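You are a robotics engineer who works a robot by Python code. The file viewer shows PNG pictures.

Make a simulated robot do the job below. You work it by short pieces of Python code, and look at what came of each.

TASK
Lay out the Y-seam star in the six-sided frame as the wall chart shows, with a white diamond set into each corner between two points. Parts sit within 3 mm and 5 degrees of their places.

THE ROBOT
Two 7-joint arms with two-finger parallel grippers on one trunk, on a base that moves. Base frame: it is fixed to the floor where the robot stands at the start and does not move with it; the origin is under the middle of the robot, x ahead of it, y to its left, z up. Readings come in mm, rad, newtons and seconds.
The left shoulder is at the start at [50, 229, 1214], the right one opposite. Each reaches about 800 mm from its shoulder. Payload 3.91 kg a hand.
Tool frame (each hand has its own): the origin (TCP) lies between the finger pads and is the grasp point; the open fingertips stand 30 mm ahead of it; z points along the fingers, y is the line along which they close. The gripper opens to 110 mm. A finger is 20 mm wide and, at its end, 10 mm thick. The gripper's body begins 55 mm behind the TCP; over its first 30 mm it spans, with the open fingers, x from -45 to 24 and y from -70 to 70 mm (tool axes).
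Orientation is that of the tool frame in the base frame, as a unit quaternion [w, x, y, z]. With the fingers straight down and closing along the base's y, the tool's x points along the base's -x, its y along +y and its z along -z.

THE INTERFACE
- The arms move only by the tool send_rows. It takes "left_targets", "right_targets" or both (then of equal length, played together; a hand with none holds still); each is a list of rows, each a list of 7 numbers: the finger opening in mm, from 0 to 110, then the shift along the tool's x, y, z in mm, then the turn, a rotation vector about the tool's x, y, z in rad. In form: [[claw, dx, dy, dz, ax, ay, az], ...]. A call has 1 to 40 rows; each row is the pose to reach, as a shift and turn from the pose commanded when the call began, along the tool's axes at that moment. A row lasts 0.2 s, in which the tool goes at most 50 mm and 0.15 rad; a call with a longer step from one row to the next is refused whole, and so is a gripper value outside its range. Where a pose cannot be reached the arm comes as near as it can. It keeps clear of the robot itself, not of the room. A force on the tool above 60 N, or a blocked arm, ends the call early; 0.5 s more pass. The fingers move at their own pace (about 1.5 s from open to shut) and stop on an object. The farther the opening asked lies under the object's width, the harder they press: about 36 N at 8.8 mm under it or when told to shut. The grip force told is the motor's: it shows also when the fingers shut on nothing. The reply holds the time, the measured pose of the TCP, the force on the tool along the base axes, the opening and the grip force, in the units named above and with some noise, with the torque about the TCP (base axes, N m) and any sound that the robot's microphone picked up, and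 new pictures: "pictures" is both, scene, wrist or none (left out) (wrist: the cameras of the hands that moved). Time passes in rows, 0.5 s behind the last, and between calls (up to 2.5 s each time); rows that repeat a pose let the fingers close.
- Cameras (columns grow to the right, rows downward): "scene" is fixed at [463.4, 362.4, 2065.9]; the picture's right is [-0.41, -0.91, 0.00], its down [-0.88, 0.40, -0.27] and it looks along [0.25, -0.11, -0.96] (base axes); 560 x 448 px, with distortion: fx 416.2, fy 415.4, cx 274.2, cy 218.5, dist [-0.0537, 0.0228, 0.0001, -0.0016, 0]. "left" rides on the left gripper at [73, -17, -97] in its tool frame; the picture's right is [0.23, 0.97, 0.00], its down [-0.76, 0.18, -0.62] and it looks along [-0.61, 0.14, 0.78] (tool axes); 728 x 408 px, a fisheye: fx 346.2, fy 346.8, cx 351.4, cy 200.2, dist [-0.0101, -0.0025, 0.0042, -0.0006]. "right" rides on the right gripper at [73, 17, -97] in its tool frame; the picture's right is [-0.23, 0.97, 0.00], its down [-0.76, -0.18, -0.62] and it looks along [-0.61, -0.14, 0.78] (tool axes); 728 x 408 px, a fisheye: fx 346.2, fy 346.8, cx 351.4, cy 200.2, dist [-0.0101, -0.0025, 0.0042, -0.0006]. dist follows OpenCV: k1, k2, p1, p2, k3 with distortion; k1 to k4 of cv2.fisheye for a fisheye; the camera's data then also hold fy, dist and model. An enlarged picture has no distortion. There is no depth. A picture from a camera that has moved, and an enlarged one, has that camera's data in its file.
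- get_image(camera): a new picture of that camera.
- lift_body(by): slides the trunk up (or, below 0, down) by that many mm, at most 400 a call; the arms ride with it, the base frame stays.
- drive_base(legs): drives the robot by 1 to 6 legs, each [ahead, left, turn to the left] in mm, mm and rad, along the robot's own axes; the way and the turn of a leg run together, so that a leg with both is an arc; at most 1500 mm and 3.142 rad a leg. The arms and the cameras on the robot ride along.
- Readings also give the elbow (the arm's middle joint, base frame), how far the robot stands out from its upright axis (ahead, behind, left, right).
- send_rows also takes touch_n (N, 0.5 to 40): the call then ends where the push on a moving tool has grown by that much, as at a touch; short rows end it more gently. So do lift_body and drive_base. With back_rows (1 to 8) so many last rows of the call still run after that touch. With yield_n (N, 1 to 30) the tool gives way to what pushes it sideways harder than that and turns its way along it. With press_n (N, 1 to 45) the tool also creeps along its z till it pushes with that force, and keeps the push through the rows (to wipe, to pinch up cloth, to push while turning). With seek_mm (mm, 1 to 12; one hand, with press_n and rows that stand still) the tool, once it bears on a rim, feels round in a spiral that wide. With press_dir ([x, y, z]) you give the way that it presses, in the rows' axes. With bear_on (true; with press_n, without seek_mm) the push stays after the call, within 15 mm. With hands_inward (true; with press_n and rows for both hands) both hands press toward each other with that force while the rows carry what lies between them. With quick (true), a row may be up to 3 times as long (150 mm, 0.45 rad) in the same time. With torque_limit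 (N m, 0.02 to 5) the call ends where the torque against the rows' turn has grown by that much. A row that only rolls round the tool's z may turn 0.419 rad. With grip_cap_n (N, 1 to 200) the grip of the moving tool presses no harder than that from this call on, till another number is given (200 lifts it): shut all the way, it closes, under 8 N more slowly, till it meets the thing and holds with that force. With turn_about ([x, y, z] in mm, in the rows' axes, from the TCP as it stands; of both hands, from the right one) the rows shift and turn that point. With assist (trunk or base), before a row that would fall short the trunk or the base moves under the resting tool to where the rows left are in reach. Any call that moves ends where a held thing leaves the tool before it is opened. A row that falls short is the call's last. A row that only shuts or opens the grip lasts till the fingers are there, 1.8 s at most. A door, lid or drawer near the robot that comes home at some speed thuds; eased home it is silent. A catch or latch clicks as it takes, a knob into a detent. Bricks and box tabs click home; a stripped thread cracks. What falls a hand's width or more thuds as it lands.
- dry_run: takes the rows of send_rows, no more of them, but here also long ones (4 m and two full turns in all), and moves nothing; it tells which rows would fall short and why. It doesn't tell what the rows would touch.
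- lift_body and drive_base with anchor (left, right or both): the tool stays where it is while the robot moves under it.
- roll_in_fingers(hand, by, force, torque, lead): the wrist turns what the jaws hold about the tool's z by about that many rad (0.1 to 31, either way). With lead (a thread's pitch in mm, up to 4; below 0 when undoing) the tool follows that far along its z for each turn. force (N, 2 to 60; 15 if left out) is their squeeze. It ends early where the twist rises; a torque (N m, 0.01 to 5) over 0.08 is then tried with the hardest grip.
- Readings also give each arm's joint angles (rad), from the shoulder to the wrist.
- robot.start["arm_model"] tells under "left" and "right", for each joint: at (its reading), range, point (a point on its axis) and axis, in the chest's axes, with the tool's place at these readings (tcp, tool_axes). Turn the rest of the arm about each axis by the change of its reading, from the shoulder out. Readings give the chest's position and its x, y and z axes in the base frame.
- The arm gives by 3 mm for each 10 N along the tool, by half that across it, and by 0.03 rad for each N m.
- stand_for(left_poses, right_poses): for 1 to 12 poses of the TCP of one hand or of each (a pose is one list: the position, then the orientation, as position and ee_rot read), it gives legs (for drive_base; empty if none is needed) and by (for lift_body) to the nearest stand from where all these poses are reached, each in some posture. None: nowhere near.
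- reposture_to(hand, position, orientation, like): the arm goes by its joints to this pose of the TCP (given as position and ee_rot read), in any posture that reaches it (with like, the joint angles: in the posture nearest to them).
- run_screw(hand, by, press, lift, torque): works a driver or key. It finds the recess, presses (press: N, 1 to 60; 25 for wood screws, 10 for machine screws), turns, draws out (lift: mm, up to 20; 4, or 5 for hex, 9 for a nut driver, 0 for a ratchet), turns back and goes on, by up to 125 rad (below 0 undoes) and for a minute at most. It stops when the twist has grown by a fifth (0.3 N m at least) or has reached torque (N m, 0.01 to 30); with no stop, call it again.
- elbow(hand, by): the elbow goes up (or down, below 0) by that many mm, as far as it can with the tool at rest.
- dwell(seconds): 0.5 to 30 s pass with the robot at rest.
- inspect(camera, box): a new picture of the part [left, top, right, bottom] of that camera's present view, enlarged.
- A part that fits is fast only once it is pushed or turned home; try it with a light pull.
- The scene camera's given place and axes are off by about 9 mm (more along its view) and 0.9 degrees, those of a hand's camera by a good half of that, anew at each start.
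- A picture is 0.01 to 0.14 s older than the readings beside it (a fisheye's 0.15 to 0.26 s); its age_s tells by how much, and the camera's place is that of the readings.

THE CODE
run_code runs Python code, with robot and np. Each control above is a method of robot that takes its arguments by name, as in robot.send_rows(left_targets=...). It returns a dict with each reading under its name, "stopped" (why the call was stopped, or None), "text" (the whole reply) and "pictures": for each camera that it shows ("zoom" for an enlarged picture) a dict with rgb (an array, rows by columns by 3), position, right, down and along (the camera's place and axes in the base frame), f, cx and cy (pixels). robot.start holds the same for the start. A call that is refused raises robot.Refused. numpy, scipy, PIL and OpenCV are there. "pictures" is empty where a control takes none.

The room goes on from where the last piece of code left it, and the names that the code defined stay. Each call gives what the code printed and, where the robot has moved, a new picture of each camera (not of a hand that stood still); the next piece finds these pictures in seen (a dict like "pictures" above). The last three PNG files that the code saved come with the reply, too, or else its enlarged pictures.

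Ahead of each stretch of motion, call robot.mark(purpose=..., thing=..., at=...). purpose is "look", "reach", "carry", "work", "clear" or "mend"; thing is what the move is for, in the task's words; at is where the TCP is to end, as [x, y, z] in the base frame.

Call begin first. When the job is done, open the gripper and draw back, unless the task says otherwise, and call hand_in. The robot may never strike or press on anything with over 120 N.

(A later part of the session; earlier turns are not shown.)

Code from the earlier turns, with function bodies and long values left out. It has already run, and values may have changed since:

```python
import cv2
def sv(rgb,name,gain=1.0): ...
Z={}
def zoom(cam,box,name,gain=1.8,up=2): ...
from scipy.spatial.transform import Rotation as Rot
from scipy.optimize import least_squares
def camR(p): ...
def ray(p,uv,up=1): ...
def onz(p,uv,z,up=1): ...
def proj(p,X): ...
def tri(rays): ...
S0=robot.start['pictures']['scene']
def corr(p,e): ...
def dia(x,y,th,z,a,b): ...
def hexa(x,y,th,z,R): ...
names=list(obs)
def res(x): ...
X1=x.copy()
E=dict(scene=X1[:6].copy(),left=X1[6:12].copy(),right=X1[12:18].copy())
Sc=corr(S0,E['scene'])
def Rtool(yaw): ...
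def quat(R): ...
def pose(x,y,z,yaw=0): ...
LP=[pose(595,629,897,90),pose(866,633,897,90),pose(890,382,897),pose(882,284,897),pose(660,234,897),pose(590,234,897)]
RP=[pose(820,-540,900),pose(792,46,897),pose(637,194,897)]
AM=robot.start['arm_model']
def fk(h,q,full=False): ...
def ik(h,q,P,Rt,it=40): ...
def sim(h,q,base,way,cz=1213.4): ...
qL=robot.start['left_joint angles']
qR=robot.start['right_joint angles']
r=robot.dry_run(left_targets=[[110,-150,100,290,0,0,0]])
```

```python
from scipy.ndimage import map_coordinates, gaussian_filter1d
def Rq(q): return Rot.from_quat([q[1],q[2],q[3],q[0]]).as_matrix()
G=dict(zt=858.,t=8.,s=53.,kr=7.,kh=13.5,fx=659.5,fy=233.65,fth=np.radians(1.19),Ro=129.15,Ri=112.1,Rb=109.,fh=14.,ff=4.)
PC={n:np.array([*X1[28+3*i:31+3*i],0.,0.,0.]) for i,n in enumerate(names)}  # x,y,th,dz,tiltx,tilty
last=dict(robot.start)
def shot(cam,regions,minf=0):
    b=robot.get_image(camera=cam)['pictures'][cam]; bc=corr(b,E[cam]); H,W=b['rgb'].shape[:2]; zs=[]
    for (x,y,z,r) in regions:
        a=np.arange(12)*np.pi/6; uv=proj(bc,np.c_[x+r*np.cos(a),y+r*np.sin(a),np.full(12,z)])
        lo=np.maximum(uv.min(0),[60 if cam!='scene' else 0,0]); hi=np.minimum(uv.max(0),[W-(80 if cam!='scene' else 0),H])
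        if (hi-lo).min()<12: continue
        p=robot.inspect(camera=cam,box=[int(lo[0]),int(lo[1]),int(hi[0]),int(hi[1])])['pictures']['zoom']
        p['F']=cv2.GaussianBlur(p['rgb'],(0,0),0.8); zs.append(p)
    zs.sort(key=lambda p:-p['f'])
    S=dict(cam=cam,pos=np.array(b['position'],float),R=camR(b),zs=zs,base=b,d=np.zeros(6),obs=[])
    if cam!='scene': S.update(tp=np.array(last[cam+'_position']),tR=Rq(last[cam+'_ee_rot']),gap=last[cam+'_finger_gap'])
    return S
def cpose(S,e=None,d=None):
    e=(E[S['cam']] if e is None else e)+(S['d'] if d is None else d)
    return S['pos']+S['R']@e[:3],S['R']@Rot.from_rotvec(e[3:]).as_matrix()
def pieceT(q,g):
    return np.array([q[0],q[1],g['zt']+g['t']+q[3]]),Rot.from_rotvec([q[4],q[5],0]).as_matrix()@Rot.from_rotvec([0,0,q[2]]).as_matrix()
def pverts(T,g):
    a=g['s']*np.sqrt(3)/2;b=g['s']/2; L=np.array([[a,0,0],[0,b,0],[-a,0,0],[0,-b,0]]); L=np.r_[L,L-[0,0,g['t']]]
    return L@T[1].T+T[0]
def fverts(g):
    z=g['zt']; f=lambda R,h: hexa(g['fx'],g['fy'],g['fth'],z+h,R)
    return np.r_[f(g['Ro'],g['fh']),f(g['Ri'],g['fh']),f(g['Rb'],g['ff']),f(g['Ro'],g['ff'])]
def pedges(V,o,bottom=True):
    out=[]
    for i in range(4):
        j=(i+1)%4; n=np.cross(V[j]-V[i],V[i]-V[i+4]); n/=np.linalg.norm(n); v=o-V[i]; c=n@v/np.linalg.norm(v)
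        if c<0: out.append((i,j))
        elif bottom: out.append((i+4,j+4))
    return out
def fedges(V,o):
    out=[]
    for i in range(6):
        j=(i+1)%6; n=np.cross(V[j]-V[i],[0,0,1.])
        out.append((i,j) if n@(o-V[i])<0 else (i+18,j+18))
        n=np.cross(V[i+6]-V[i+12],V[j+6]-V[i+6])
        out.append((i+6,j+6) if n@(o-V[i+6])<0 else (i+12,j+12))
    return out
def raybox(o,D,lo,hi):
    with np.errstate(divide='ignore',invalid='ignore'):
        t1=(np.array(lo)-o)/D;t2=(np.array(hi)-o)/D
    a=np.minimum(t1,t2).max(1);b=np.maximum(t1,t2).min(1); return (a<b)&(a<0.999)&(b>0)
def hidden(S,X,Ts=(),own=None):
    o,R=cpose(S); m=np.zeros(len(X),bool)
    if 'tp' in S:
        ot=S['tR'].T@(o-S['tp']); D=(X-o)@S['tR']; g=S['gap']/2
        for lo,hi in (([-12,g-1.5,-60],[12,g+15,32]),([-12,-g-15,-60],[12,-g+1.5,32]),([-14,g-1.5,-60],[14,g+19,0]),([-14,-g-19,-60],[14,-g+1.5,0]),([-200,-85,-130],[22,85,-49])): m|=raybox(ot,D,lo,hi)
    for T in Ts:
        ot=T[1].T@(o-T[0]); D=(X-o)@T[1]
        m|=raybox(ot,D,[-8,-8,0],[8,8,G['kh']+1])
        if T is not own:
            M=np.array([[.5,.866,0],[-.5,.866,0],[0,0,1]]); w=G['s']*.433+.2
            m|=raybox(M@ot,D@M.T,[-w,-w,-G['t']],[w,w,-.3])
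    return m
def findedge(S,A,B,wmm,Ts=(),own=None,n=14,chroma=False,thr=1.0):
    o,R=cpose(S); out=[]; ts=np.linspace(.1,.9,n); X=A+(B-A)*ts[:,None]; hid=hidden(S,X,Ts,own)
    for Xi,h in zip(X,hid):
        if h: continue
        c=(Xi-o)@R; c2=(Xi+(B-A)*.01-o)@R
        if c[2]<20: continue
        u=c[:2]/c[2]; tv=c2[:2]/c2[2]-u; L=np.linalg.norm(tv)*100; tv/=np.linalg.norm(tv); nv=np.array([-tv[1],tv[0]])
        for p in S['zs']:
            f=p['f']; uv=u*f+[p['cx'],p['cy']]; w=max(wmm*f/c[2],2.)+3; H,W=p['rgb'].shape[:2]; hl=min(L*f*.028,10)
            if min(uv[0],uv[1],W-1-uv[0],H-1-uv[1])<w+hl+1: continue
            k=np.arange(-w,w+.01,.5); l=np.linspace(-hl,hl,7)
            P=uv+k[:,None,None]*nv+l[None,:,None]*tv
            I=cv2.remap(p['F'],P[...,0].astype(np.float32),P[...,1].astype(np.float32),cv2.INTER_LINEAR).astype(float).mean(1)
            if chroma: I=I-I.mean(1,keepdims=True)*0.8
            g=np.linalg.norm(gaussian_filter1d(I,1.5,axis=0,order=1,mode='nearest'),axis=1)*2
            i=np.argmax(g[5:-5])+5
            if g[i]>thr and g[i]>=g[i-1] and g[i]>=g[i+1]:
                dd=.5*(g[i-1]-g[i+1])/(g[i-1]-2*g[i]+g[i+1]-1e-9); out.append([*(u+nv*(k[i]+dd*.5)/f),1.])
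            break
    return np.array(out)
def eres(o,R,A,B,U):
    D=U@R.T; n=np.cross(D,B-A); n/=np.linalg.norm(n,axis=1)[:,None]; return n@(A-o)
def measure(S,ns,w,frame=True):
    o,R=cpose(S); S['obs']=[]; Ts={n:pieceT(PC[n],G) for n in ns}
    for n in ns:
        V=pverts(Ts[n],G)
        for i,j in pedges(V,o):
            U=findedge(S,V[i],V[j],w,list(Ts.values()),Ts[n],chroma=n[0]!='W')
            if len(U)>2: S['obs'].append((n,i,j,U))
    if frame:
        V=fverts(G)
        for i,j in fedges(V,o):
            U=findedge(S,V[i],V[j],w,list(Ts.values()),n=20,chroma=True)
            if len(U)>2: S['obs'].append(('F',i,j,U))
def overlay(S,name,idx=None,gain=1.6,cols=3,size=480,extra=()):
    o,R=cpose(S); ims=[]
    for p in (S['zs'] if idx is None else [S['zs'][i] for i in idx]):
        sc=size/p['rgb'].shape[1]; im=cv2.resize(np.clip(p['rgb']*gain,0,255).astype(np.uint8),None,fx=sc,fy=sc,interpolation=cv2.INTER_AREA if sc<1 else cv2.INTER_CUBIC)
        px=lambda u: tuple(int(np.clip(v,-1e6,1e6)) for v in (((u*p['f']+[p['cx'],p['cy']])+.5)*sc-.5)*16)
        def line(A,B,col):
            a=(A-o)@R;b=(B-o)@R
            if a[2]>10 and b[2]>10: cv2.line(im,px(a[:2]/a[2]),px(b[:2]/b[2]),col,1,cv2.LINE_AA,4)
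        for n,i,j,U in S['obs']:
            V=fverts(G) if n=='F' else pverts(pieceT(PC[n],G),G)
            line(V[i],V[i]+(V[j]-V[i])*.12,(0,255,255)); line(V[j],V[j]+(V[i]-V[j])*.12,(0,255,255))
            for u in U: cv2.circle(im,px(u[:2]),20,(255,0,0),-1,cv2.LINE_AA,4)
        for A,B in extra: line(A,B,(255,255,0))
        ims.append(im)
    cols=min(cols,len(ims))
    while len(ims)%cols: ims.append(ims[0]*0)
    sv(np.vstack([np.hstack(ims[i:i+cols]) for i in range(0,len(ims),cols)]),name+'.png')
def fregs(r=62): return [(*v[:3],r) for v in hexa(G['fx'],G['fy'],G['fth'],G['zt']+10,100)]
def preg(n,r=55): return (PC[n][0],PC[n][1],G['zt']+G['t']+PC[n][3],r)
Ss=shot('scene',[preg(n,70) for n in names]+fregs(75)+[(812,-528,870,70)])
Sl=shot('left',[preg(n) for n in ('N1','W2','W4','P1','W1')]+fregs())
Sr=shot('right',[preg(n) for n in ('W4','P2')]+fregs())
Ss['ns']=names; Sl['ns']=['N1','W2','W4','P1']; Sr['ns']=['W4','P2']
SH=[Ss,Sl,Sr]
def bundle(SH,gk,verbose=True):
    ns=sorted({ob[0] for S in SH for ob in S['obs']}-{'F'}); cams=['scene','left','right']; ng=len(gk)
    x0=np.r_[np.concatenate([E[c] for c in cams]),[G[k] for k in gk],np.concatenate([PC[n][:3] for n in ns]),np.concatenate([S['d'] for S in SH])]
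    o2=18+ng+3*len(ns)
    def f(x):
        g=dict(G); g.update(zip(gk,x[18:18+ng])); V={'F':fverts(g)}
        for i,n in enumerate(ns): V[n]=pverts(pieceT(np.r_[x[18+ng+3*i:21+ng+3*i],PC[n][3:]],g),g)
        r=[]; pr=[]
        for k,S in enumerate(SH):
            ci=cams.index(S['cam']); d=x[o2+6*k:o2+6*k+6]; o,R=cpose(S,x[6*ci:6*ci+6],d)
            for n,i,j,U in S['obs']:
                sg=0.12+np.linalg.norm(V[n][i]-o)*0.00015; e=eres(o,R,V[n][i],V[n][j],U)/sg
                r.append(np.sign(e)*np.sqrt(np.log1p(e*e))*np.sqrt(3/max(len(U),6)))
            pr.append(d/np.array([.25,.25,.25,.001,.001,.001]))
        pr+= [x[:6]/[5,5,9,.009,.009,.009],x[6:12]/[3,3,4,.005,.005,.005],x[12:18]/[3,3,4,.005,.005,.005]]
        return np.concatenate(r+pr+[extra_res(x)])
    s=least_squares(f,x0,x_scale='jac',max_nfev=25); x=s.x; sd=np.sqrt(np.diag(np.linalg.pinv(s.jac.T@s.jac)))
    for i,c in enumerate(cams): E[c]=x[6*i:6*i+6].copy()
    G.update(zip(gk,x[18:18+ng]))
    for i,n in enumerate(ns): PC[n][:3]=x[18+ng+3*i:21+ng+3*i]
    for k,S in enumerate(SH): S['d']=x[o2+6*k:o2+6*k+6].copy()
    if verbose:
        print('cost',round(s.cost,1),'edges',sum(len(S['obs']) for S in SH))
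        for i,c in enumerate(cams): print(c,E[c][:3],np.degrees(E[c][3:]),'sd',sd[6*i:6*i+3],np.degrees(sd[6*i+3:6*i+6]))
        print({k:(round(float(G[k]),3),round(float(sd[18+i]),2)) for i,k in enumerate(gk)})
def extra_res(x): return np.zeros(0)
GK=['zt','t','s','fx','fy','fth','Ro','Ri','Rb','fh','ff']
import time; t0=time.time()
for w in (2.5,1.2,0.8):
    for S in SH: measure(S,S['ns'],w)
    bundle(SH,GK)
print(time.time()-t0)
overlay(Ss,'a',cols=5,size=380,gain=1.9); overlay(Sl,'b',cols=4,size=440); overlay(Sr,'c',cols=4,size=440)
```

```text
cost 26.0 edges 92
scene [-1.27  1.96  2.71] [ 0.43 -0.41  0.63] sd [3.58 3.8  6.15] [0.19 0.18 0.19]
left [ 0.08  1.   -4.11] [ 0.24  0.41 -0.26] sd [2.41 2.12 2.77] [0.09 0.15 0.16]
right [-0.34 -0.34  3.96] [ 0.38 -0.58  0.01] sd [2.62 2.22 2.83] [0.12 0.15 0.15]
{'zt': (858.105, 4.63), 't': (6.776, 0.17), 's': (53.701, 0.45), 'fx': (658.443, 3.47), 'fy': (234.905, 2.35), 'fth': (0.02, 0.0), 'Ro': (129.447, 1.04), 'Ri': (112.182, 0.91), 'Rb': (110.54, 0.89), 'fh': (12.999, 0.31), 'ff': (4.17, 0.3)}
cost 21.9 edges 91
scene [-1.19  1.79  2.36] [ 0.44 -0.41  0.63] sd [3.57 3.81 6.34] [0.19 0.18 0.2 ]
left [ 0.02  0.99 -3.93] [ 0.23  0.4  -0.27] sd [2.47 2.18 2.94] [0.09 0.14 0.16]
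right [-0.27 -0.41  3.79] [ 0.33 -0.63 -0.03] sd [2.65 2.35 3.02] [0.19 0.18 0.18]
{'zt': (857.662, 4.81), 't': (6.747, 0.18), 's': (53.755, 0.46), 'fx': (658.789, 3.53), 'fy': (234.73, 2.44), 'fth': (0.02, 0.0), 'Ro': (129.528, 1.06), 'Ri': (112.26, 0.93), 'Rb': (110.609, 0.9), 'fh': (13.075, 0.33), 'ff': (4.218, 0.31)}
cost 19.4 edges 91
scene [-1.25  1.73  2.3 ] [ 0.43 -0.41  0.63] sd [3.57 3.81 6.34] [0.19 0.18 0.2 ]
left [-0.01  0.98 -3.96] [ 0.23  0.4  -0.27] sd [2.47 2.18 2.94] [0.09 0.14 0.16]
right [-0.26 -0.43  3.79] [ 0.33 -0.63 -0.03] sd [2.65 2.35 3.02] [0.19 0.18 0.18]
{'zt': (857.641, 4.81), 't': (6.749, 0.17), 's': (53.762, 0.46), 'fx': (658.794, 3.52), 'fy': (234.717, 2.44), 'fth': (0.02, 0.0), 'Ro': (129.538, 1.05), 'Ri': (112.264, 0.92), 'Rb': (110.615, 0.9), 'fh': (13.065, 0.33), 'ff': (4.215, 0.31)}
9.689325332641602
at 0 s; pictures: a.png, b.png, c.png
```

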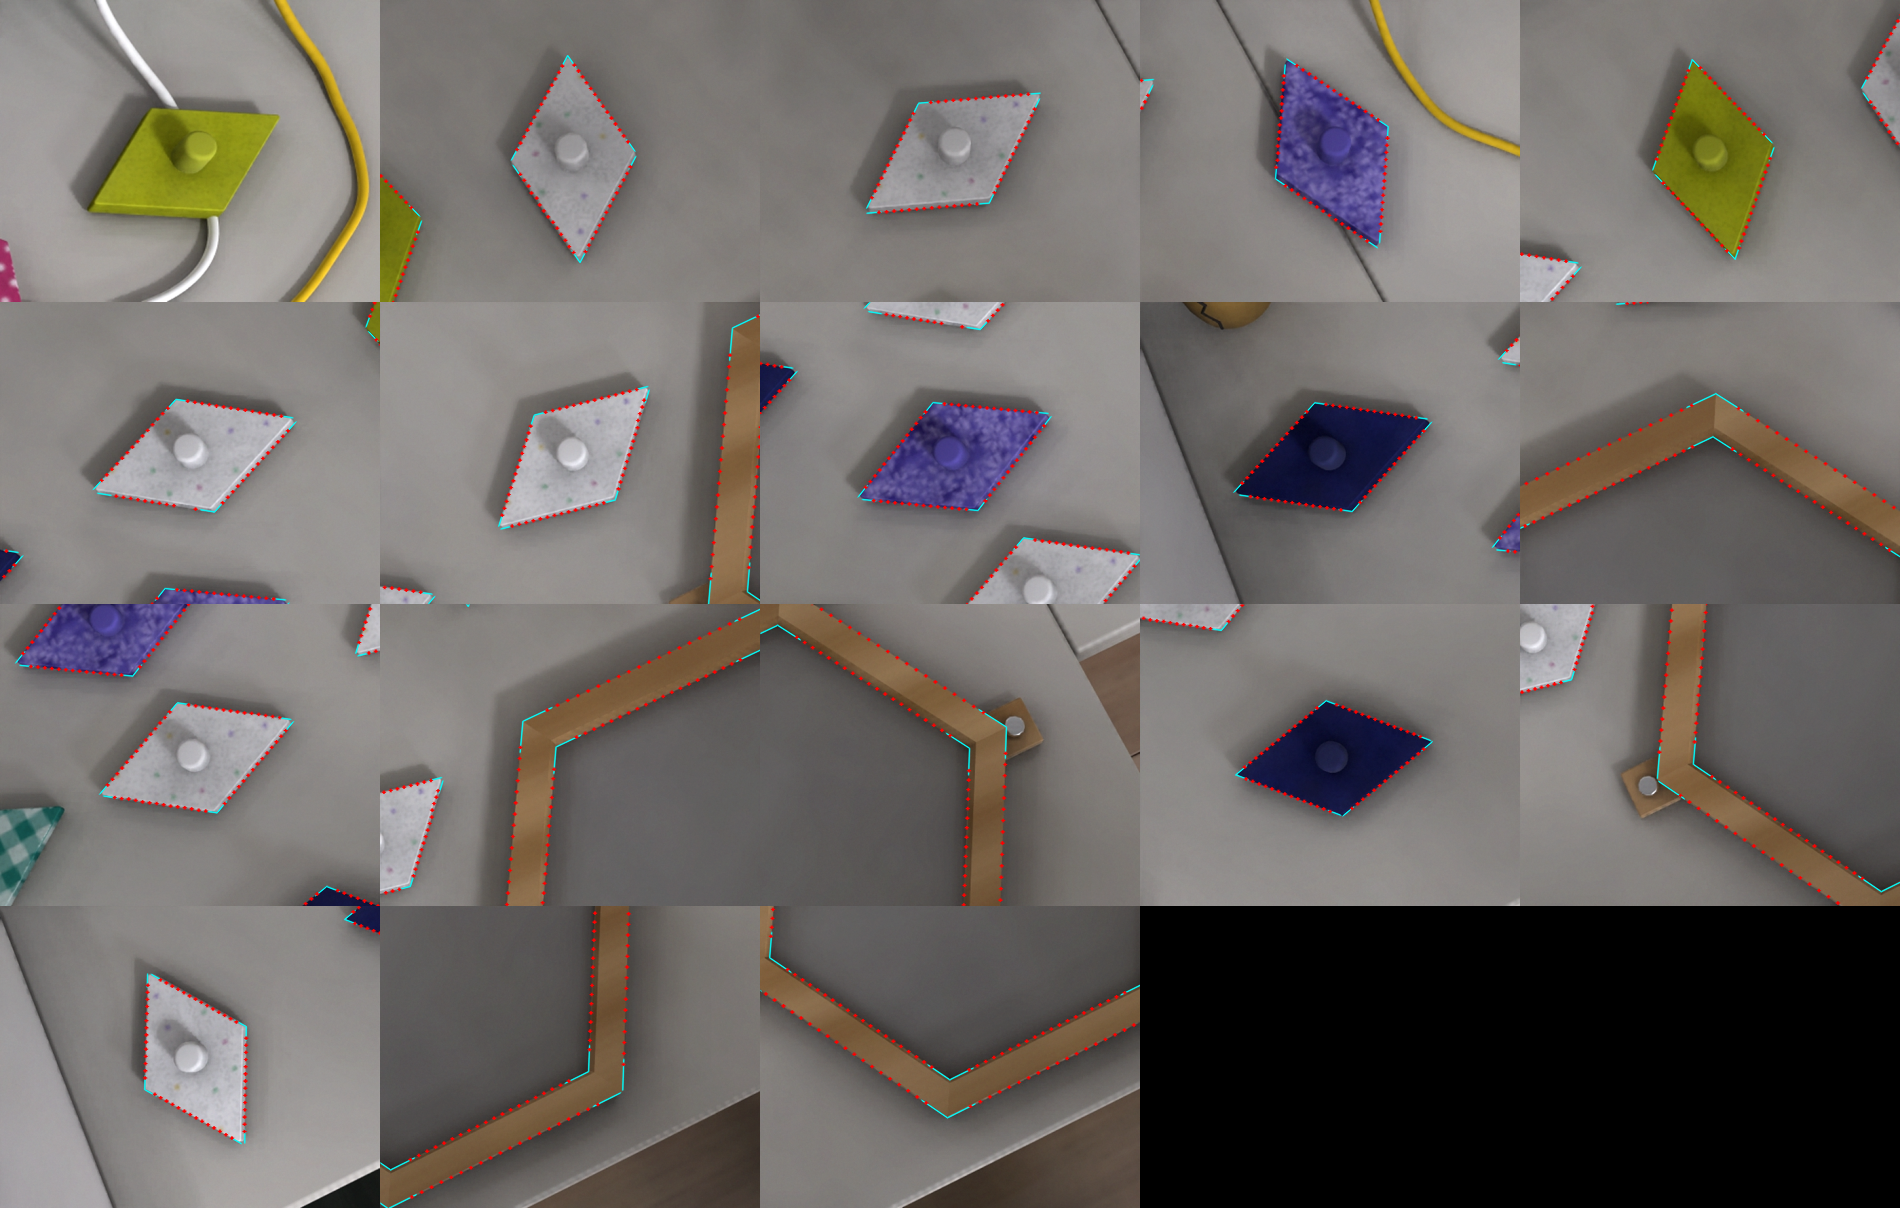

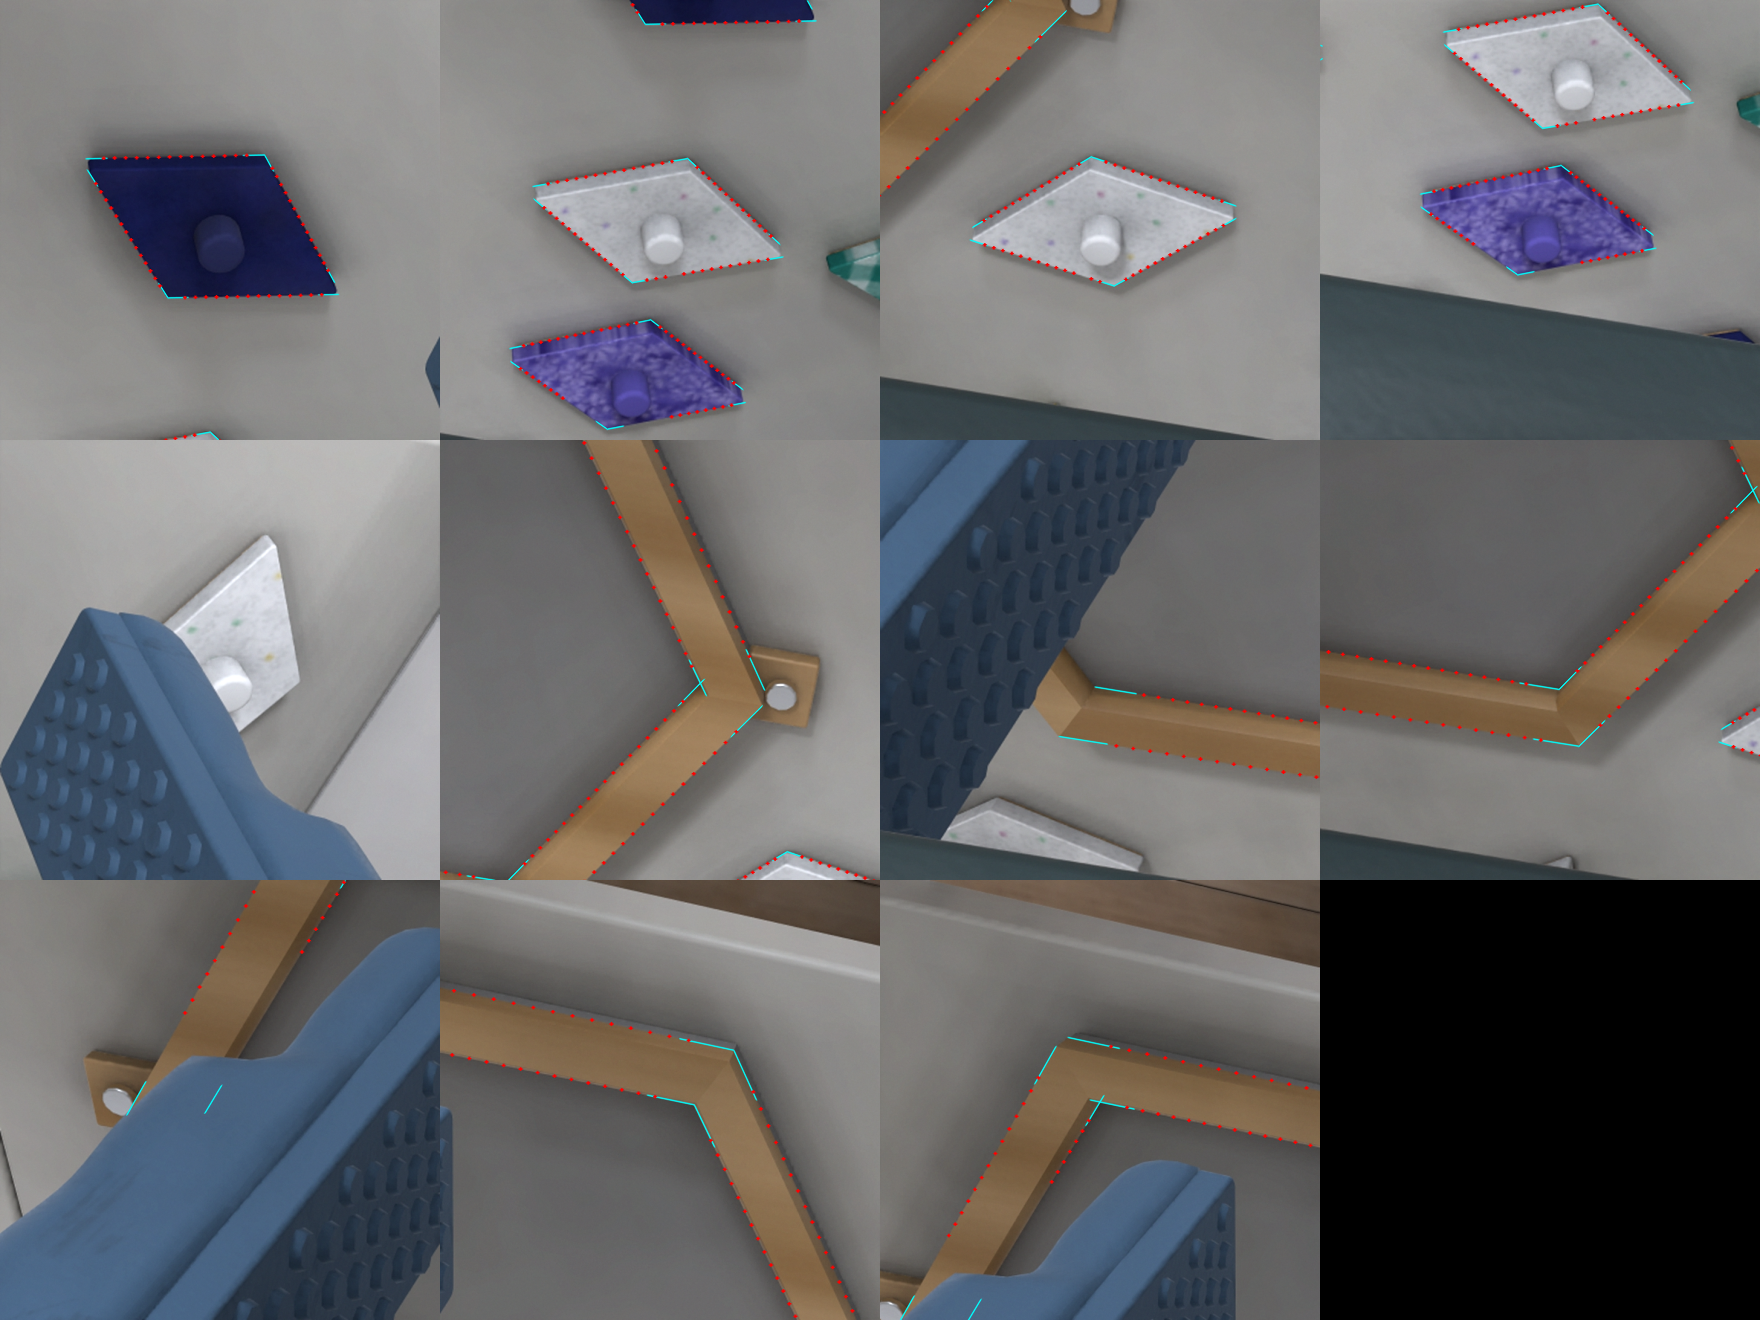

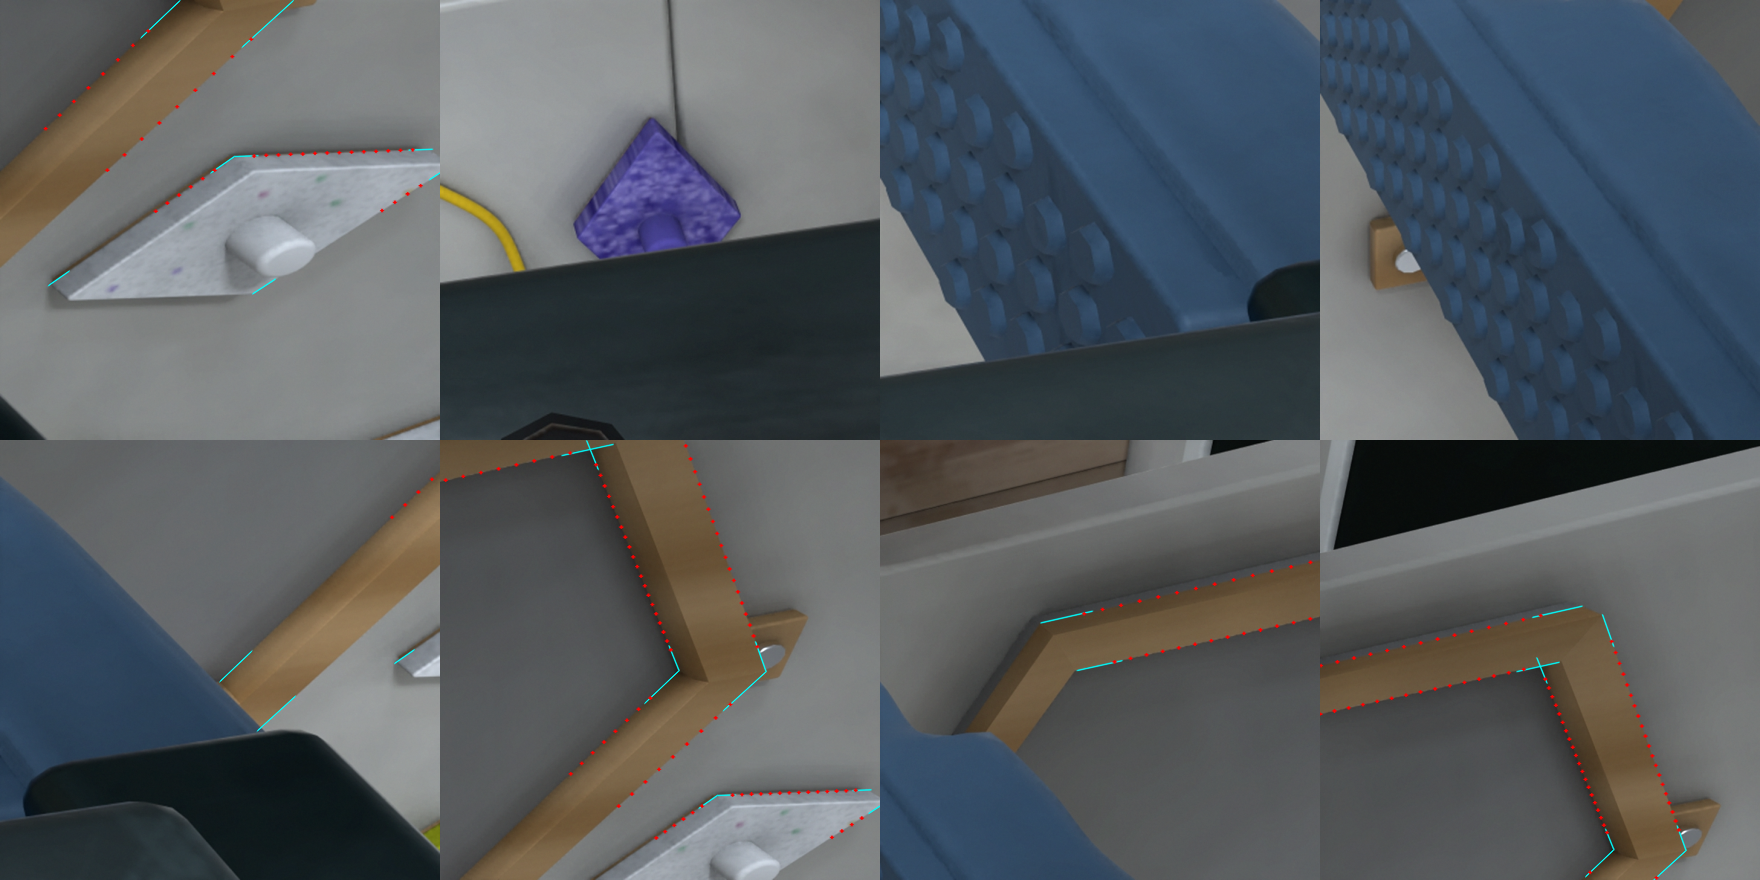

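```python
P=np.array([onz(corr(Z['p'],E['scene']),uv,869,2) for uv in [(316,610),(474,349),(832,368),(678,630)]]); d=P[0]-P[2]
PC['L2']=np.array([*P.mean(0)[:2],np.arctan2(d[1],d[0]),4.,0,0]); print(PC['L2'],np.degrees(PC['L2'][2]),np.linalg.norm(d),np.linalg.norm(P[1]-P[3]))
def slot(phi,cell=None):
    c=G['Rb']/2 if cell is None else cell; a=np.radians(phi)+G['fth']; star=phi%60==0; r=c*(np.sqrt(3)/2 if star else 1.5)
    return np.array([G['fx']+r*np.cos(a),G['fy']+r*np.sin(a),np.degrees(a)+(0 if star else 90)])
wrap=lambda a:(a+90)%180-90
for n in PC: print(n,PC[n][:2],round(np.degrees(PC[n][2])%180,1))
c0=np.array([0,-1,1213.4])
qn,e=ik('left',[1.5,0.7,-1.6,1.2,1.5,-1.3,0.4],np.array([500,310,1020])-c0,Rtool(0),200); print(qn,e,fk('left',qn,True)[2][3]+c0)
def seq(lst):
    w=[]
    for n,phi,y0 in lst:
        s=slot(phi); dl=wrap(s[2]-np.degrees(PC[n][2])); w+=[(*PC[n][:2].round(),897,y0),(*s[:2].round(),950,round(y0+dl)),(*s[:2].round(),901,round(y0+dl))]
    return w
B=(350,70,0)
print('left'); sim('left',qn,B,seq([('L1',0,0),('N1',60,20),('N2',180,85),('P1',120,0),('W3',30,0),('W4',210,0),('W2',150,20),('W1',90,85)]))
print('right'); sim('right',qR,B,seq([('L2',-120,60),('P2',-60,80),('W6',330,60),('W5',270,40)]))
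for uv,z in (((830,690),1200),((755,810),1100),((665,865),900),((650,490),480)): print(onz(corr(Z['n'],E['scene']),uv,z,2))
```

```text
[ 810.96 -525.68    1.59    4.      0.      0.  ] 91.1397026131393 92.04139710171339 53.12749838140861
W1 [594.05 630.85] 8.0
N1 [611.74 496.19] 74.9
W2 [717.84 521.53] 86.8
P1 [793.7  535.13] 89.6
N2 [865.83 634.49] 86.8
W3 [872.61 501.38] 85.8
W4 [746.7  392.02] 109.6
L1 [889.49 382.89] 168.6
W5 [881.32 285.26] 159.3
W6 [845.31 148.56] 100.0
P2 [790.71  46.38] 178.9
L2 [ 810.96 -525.68] 91.1
[ 1.59  0.96 -1.61  1.58  1.58 -1.55  0.63] 0.03932815744762133 [ 245.25  469.65 1216.66]
left
[889. 383. 897.   0.] err 0.0 q [ 1.38  0.79 -1.68  1.29  1.51 -1.3   0.51] elbow [ 627.  506. 1168.] maxy 539
[707. 236. 950.  13.] err 0.0 q [ 1.44  0.85 -1.69  2.16  1.38 -1.44  1.55] elbow [ 617.  520. 1182.] maxy 531
[707. 236. 901.  13.] err 0.0 q [ 1.35  0.83 -1.75  2.11  1.26 -1.36  1.55] elbow [ 617.  515. 1160.] maxy 519
[612. 496. 897.  20.] err 0.0 q [ 1.32  1.75 -1.83  2.19  1.3  -1.14  0.84] elbow [ 365.  608. 1217.] maxy 610
[682. 277. 950.   6.] err 0.0 q [ 1.44  1.03 -1.71  2.28  1.35 -1.43  1.37] elbow [ 575.  554. 1187.] maxy 610
[682. 277. 901.   6.] err 0.0 q [ 1.34  1.   -1.77  2.22  1.22 -1.34  1.38] elbow [ 579.  549. 1167.] maxy 554
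[866. 634. 897.  85.] err 0.0 q [ 1.33  0.95 -1.64  0.69  1.68 -1.3   1.22] elbow [ 592.  539. 1166.] maxy 584
[611. 234. 950.  -1.] err 2.2 q [ 1.41  0.91 -1.75  2.48  1.27 -1.47  1.58] elbow [ 603.  531. 1177.] maxy 594
[611. 234. 901.  -1.] err 0.0 q [ 1.31  0.89 -1.85  2.42  1.09 -1.39  1.58] elbow [ 602.  528. 1154.] maxy 531
[794. 535. 897.   0.] err 0.0 q [ 1.44  1.24 -1.8   1.49  1.56 -1.21  0.25] elbow [ 517.  586. 1193.] maxy 593
[634. 276. 950.  32.] err 0.0 q [ 1.46  1.08 -1.78  2.44  1.3  -1.42  1.95] elbow [ 562.  563. 1192.] maxy 595
[634. 276. 901.  32.] err 0.0 q [ 1.35  1.05 -1.86  2.38  1.14 -1.33  1.96] elbow [ 566.  558. 1171.] maxy 563
[873. 501. 897.   0.] err 0.0 q [ 1.43  0.96 -1.78  1.18  1.62 -1.24  0.21] elbow [ 591.  542. 1183.] maxy 576
[730. 278. 950.  35.] err 0.0 q [ 1.54  0.95 -1.79  2.1   1.43 -1.37  1.78] elbow [ 596.  540. 1203.] maxy 560
[730. 278. 901.  35.] err 0.0 q [ 1.44  0.92 -1.84  2.04  1.32 -1.28  1.78] elbow [ 601.  534. 1183.] maxy 539
[747. 392. 897.   0.] err 0.0 q [ 1.49  1.17 -1.89  1.93  1.39 -1.21  0.79] elbow [ 537.  577. 1196.] maxy 577
[588. 192. 950.  12.] err 5.8 q [ 1.5   0.68 -1.85  2.48  1.28 -1.42  2.04] elbow [ 652.  479. 1189.] maxy 577
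[588. 192. 901.  12.] err 0.0 q [ 1.45  0.65 -2.02  2.44  1.1  -1.32  2.07] elbow [ 654.  473. 1175.] maxy 478
[718. 522. 897.  20.] err 0.0 q [ 1.7   1.45 -2.12  1.81  1.48 -1.15  0.73] elbow [ 456.  605. 1210.] maxy 605
[586. 275. 950.  -6.] err 29.0 q [ 1.98  0.88 -2.41  2.48  1.37 -1.06  1.43] elbow [ 597.  529. 1283.] maxy 606
[586. 275. 901.  -6.] err 9.9 q [ 1.88  0.81 -2.54  2.48  1.09 -0.97  1.62] elbow [ 618.  515. 1265.] maxy 515
[594. 631. 897.  85.] err 0.0 q [ 2.07  2.01 -2.27  1.83  1.31 -1.39  1.4 ] elbow [ 303.  586. 1146.] maxy 609
[657. 318. 950.  78.] err 0.0 q [ 2.04  1.08 -2.4   2.37  1.42 -1.13  2.59] elbow [ 549.  566. 1271.] maxy 609
[657. 318. 901.  78.] err 0.0 q [ 1.89  1.02 -2.44  2.3   1.27 -1.02  2.66] elbow [ 570.  556. 1253.] maxy 565
right
[ 811. -526.  897.   60.] err 199.4 q [ 1.76  1.29 -2.54  1.69 -2.41  0.65 -2.97] elbow [ 500. -453. 1216.] maxy -288
[636. 193. 950.  30.] err 0.1 q [ 1.81 -0.24 -1.98  1.71 -1.38  1.08 -1.82] elbow [ 690.  -69. 1277.] maxy -69
[636. 193. 901.  30.] err 0.0 q [ 1.72 -0.28 -2.08  1.66 -1.45  1.01 -1.8 ] elbow [ 691.  -57. 1249.] maxy -57
[791.  46. 897.  80.] err 59.9 q [ 1.78  0.21 -2.23  1.68 -1.54  0.96 -2.97] elbow [ 702. -209. 1266.] maxy -68
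[684. 194. 950.  22.] err 0.0 q [ 1.65 -0.16 -1.87  1.57 -1.49  1.26 -1.82] elbow [ 703.  -92. 1231.] maxy -92
[684. 194. 901.  22.] err 0.0 q [ 1.56 -0.18 -1.96  1.52 -1.56  1.19 -1.82] elbow [ 701.  -84. 1203.] maxy -84
[845. 149. 897.  60.] err 24.9 q [ 1.51 -0.09 -1.93  1.06 -1.48  1.23 -2.97] elbow [ 706. -112. 1187.] maxy -88
[731. 195. 950.  21.] err 0.0 q [ 1.54 -0.13 -1.78  1.41 -1.57  1.37 -1.96] elbow [ 704.  -98. 1201.] maxy -98
[731. 195. 901.  21.] err 0.0 q [ 1.46 -0.15 -1.85  1.36 -1.63  1.3  -1.97] elbow [ 701.  -92. 1174.] maxy -92
[881. 285. 897.  40.] err 70.8 q [ 1.32 -0.37 -1.61  0.62 -1.77  1.31 -2.77] elbow [ 673.  -28. 1144.] maxy -28
[660. 152. 950.  62.] err 0.0 q [ 1.44  0.01 -1.7   1.79 -1.72  1.48 -2.43] elbow [ 707. -143. 1171.] maxy -28
[660. 152. 901.  62.] err 0.0 q [ 1.36  0.   -1.78  1.74 -1.81  1.4  -2.44] elbow [ 703. -141. 1146.] maxy -141
[ 182.36   33.45 1200.  ]
[ 115.44   66.5  1100.  ]
[ 40.05  76.41 900.  ]
[ 169.25 -184.64  480.  ]
at 0 s; pictures: none, as the robot has not moved
```

```python
def rep(r,hs=('left','right')):
    last.update({k:v for k,v in r.items() if k!='pictures'})
    print('t',r.get('time'),'stopped',r['stopped'],'base',r.get('robot x, y, heading'),'out',r.get('stands out'),'chest',r.get('chest position'))
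    for h in hs:
        if h+'_position' not in r: continue
        R=Rq(r[h+'_ee_rot']); yaw=np.degrees(np.arctan2(-R[0,1],R[1,1]))
        print(' ',h,r[h+'_position'],'yaw %.2f'%yaw,'lean',np.degrees(R[:2,2]),'F',r[h+'_force'],'gap',r[h+'_finger_gap'],r[h+'_grasp_force'],'q',r[h+'_joint angles'],'el',r[h+'_elbow'])
    for k,v in r.items():
        if k not in robot.start: print('  ',k,v)
qn,e=ik('left',[1.2,0.8,-1.4,1.4,1.6,-1.8,0.5],np.array([520,316,1020])-c0,Rtool(0),200); print(qn,e,fk('left',qn,True)[2][3]+c0)
robot.mark(purpose='reach',thing='lime diamond',at=[520,316,1020])
r=robot.reposture_to(hand='left',position=[520,316,1020],orientation=quat(Rtool(0)),like=[float(v) for v in qn]); rep(r)
if r['stopped'] is None and abs(r['left_position'][2]-1020)<10:
    robot.mark(purpose='reach',thing='lime diamond',at=[862,384,1020])
    r=robot.drive_base(legs=[[342,67,0]]); rep(r)
```

```text
[ 1.39  0.89 -1.31  1.48  1.44 -1.68  0.56] 0.003991468615796294 [ 256.5   457.74 1180.21]
t 4.2 stopped None base [-2.4, -2.8, 0.002] out [567.0, 295.0, 525.0, 386.0] chest [0.1, -0.1, 1213.1]
  left [520.5, 315.5, 1020.1] yaw -0.11 lean [-0.11 -0.11] F [-0.6, 0.2, 0.4] gap 109.9 0.1 q [1.358, 0.888, -1.258, 1.478, 1.424, -1.7, 0.559] el [257.6, 456.8, 1172.9]
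  right [412.9, -51.8, 1148.5] yaw -0.00 lean [0. 0.] F [0.1, -0.7, 0.5] gap 110.0 0.1 q [1.597, 0.365, -1.199, 1.74, -1.477, 1.943, -1.744] el [347.3, -324.4, 1226.4]
t 6.8 stopped None base [347.5, 64.6, -0.003] out [567.0, 295.0, 525.0, 385.0] chest [344.7, 65.8, 1212.3]
  left [865.3, 385.4, 1019.6] yaw 0.00 lean [-0.11 -0.11] F [-0.2, -1.1, -0.7] gap 109.9 0.0 q [1.354, 0.888, -1.258, 1.477, 1.422, -1.698, 0.559] el [604.3, 525.4, 1173.2]
  right [759.9, 18.3, 1148.5] yaw 0.11 lean [0. 0.] F [0.6, 0.2, 0.0] gap 110.0 0.0 q [1.597, 0.363, -1.199, 1.74, -1.477, 1.943, -1.744] el [694.9, -255.8, 1225.6]
at 7 s; pictures: scene, right, left
```

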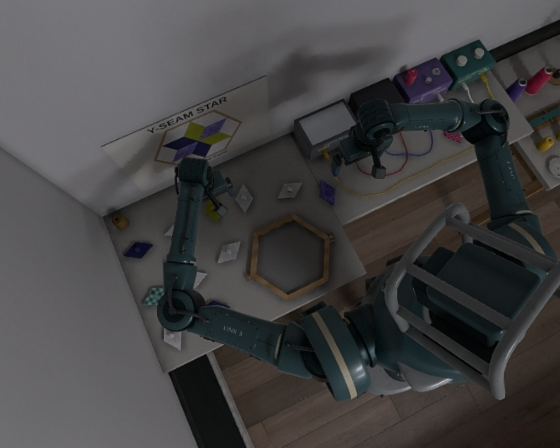

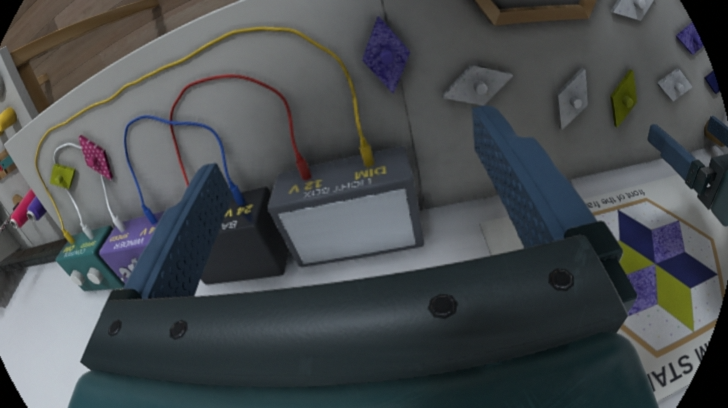

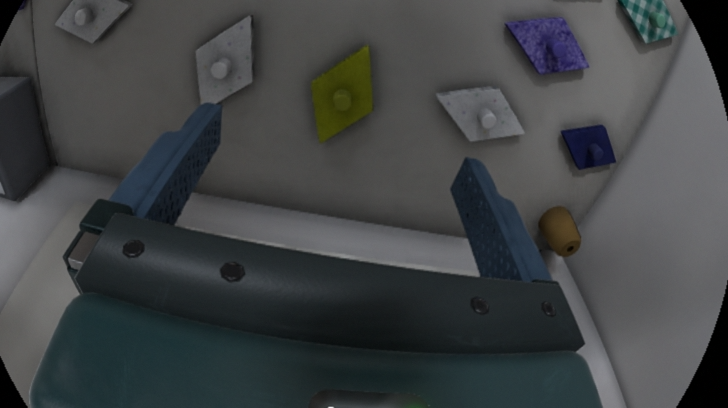

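```python
S1=shot('left',[preg(n) for n in ('L1','W5','W3','P1','N2','W6')]); S1['ns']=['L1','W5','W3','P1','N2','W6']
S2=shot('right',[preg(n) for n in ('P2','W6','W5','L1','L2')]+fregs()[3:]); S2['ns']=['P2','W6','W5','L1']
S1['fr']=False;S2['fr']=True
SH+=[S1,S2]
for w in (5,2,0.8):
    for S in (S1,S2): measure(S,S['ns'],w,S['fr'])
    bundle(SH,GK,w<1)
for S in SH: print(S['cam'],S['d'][:3],np.degrees(S['d'][3:]))
overlay(S1,'a',cols=3,size=560); overlay(S2,'b',cols=4,size=440)
```

```text
cost 41.1 edges 137
scene [0.51 0.14 1.54] [ 0.37 -0.57  0.67] sd [2.74 3.03 2.73] [0.14 0.12 0.09]
left [ 0.24  0.94 -3.71] [ 0.15  0.59 -0.25] sd [2.04 2.04 2.66] [0.07 0.06 0.07]
right [ 0.44 -0.85  3.43] [ 0.2  -0.54  0.02] sd [2.04 2.06 2.67] [0.09 0.08 0.08]
{'zt': (858.731, 2.51), 't': (6.648, 0.12), 's': (53.931, 0.08), 'fx': (659.462, 2.28), 'fy': (236.386, 2.01), 'fth': (0.021, 0.0), 'Ro': (129.536, 0.14), 'Ri': (111.976, 0.18), 'Rb': (110.599, 0.12), 'fh': (12.826, 0.24), 'ff': (3.949, 0.24)}
scene [0. 0. 0.] [ 0.   -0.01  0.01]
left [-0.03  0.22 -0.26] [-0.03 -0.05 -0.01]
right [0.1  0.07 0.08] [ 0.02 -0.04 -0.01]
left [ 0.04 -0.22  0.24] [0.04 0.07 0.  ]
right [-0.1  -0.08 -0.06] [-0.01  0.02  0.01]
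at 7 s; pictures: a.png, b.png
```

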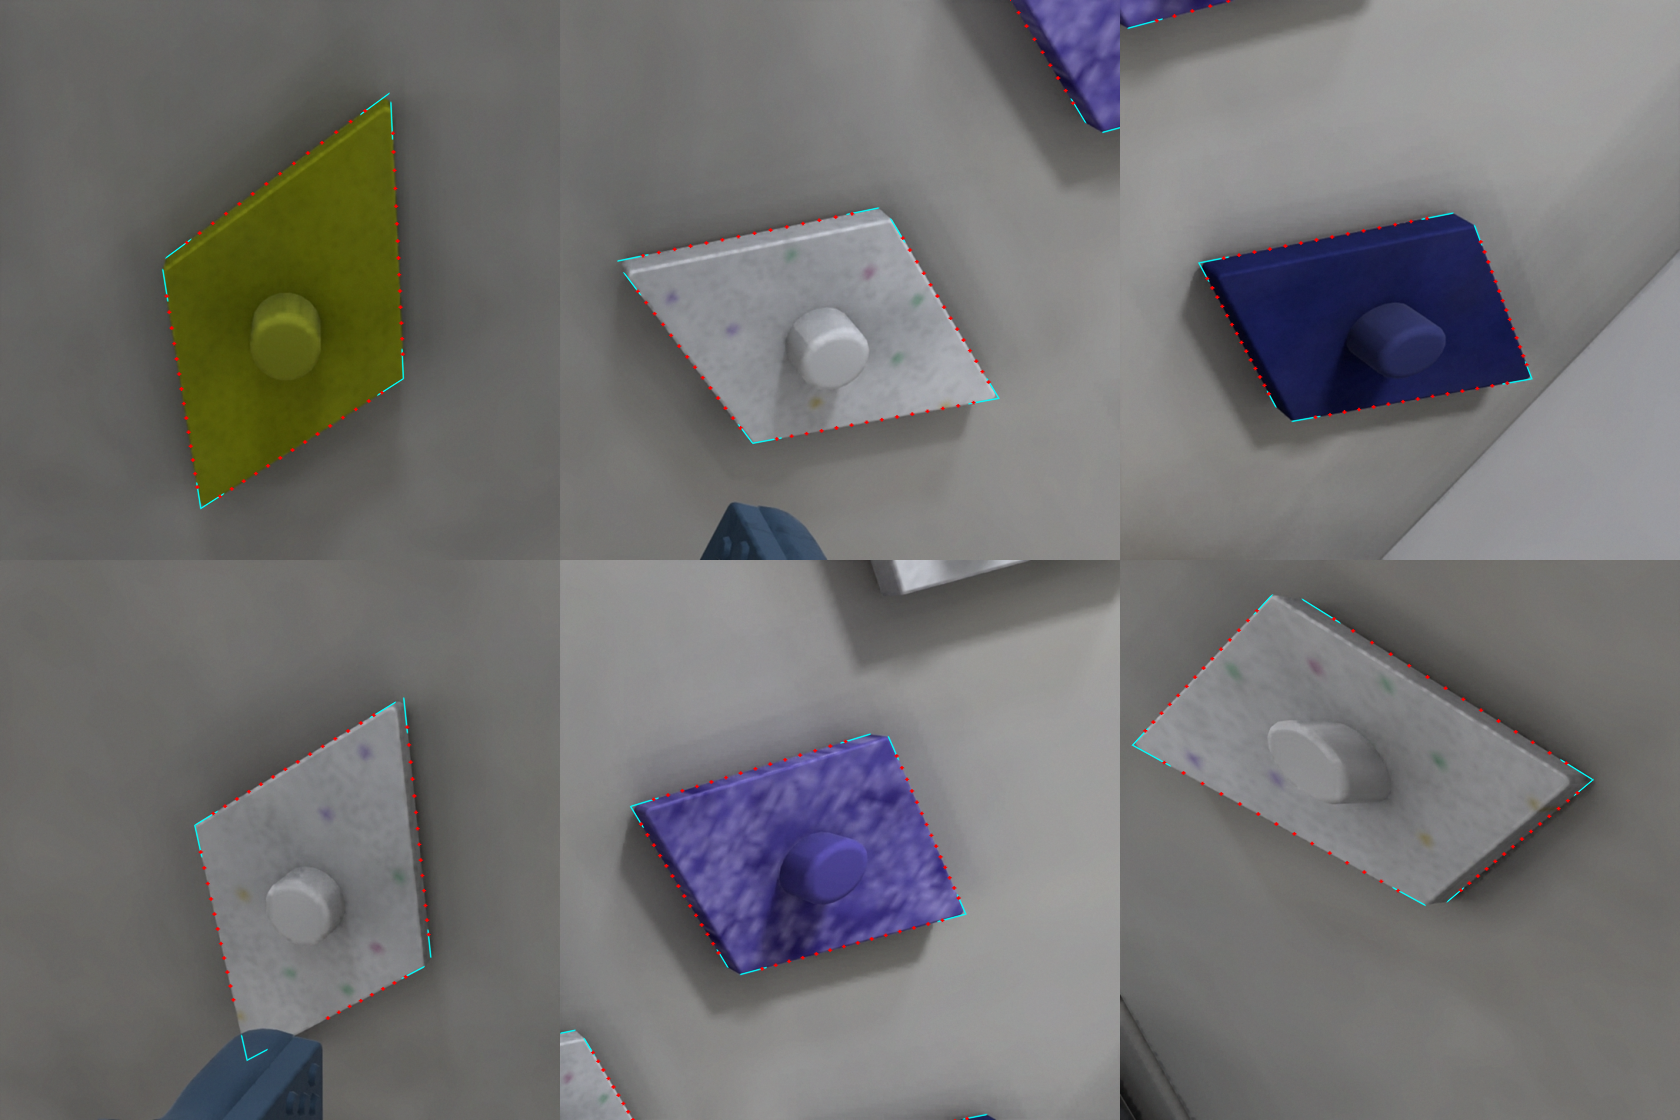

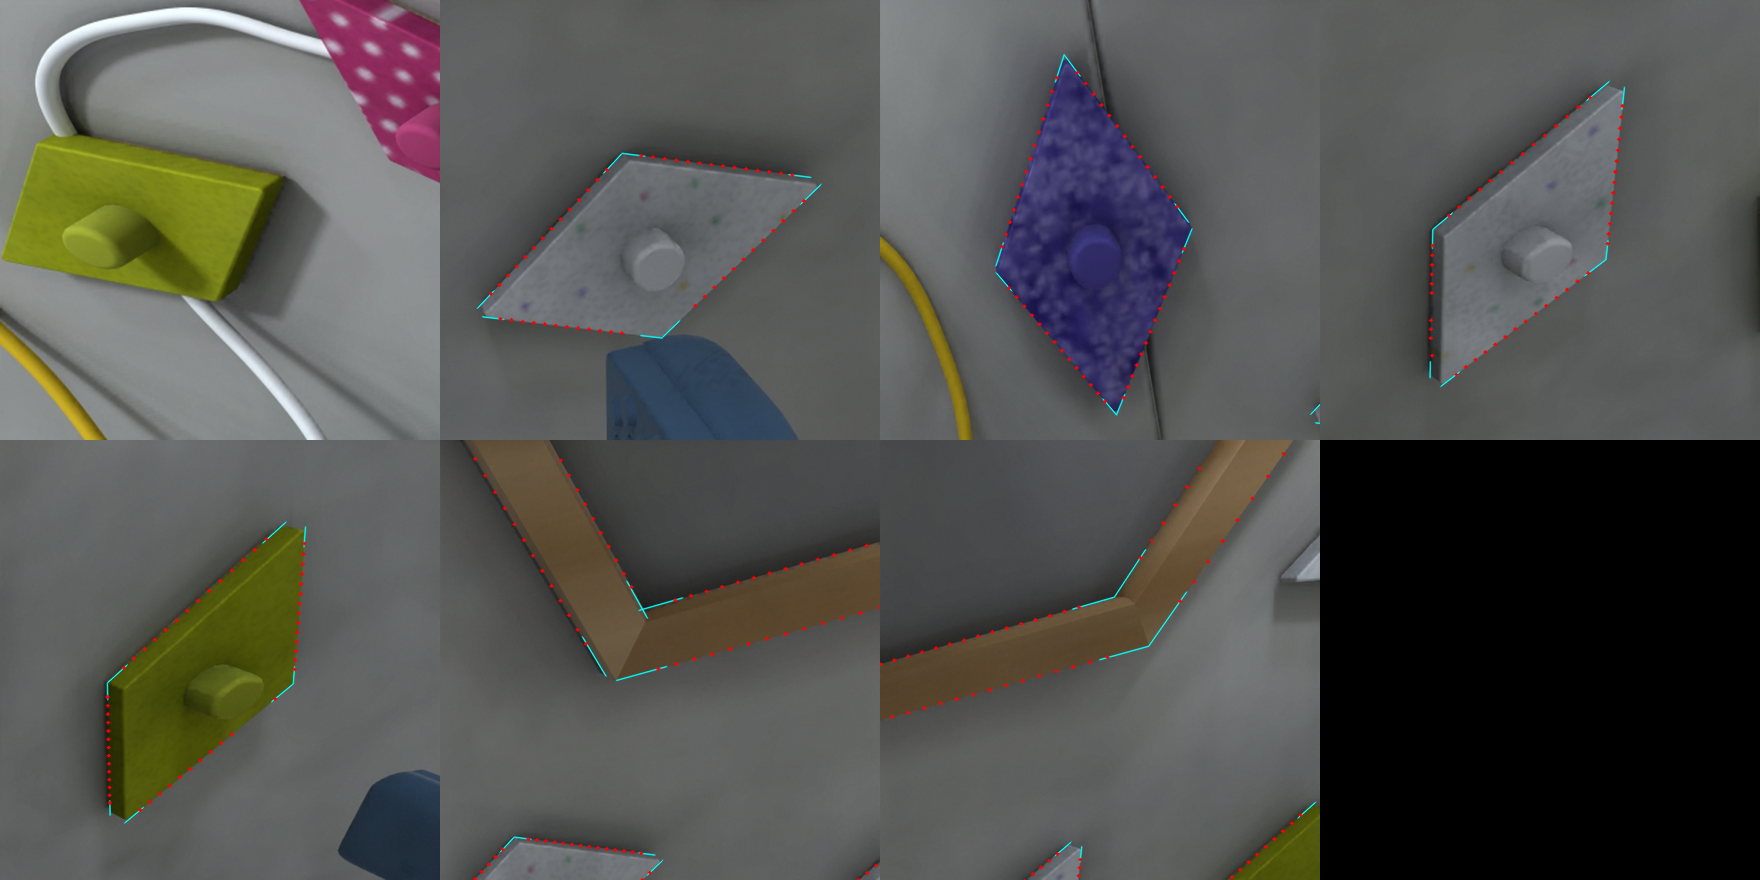

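```python
def fingershot(h):
    tp=np.array(last[h+'_position']);tR=Rq(last[h+'_ee_rot']);g=last[h+'_finger_gap']/2
    S=shot(h,[(*(tp+tR@[0,s*g,18]),24) for s in (-1,1)]); ex=[]
    for s in (-1,1):
        Q=[tp+tR@np.array(v) for v in ([-10,s*g,0],[-10,s*g,30],[10,s*g,30],[10,s*g,0])]
        ex+=[(Q[i],Q[(i+1)%4]) for i in range(4)]
    return S,ex
FL,ex=fingershot('left'); overlay(FL,'a',size=728,extra=ex,gain=2)
FR,ex=fingershot('right'); overlay(FR,'b',size=728,extra=ex,gain=2)
for S in (FL,FR): print(S['tR'].T@(S['pos']-S['tp']),S['tR'].T@(cpose(S)[0]-S['tp']))
```

```text
[ 72.8  -18.8  -98.22] [  74.4   -18.92 -101.7 ]
[ 72.07  17.34 -96.7 ] [ 70.54  17.44 -93.48]
at 7 s; pictures: a.png, b.png
```

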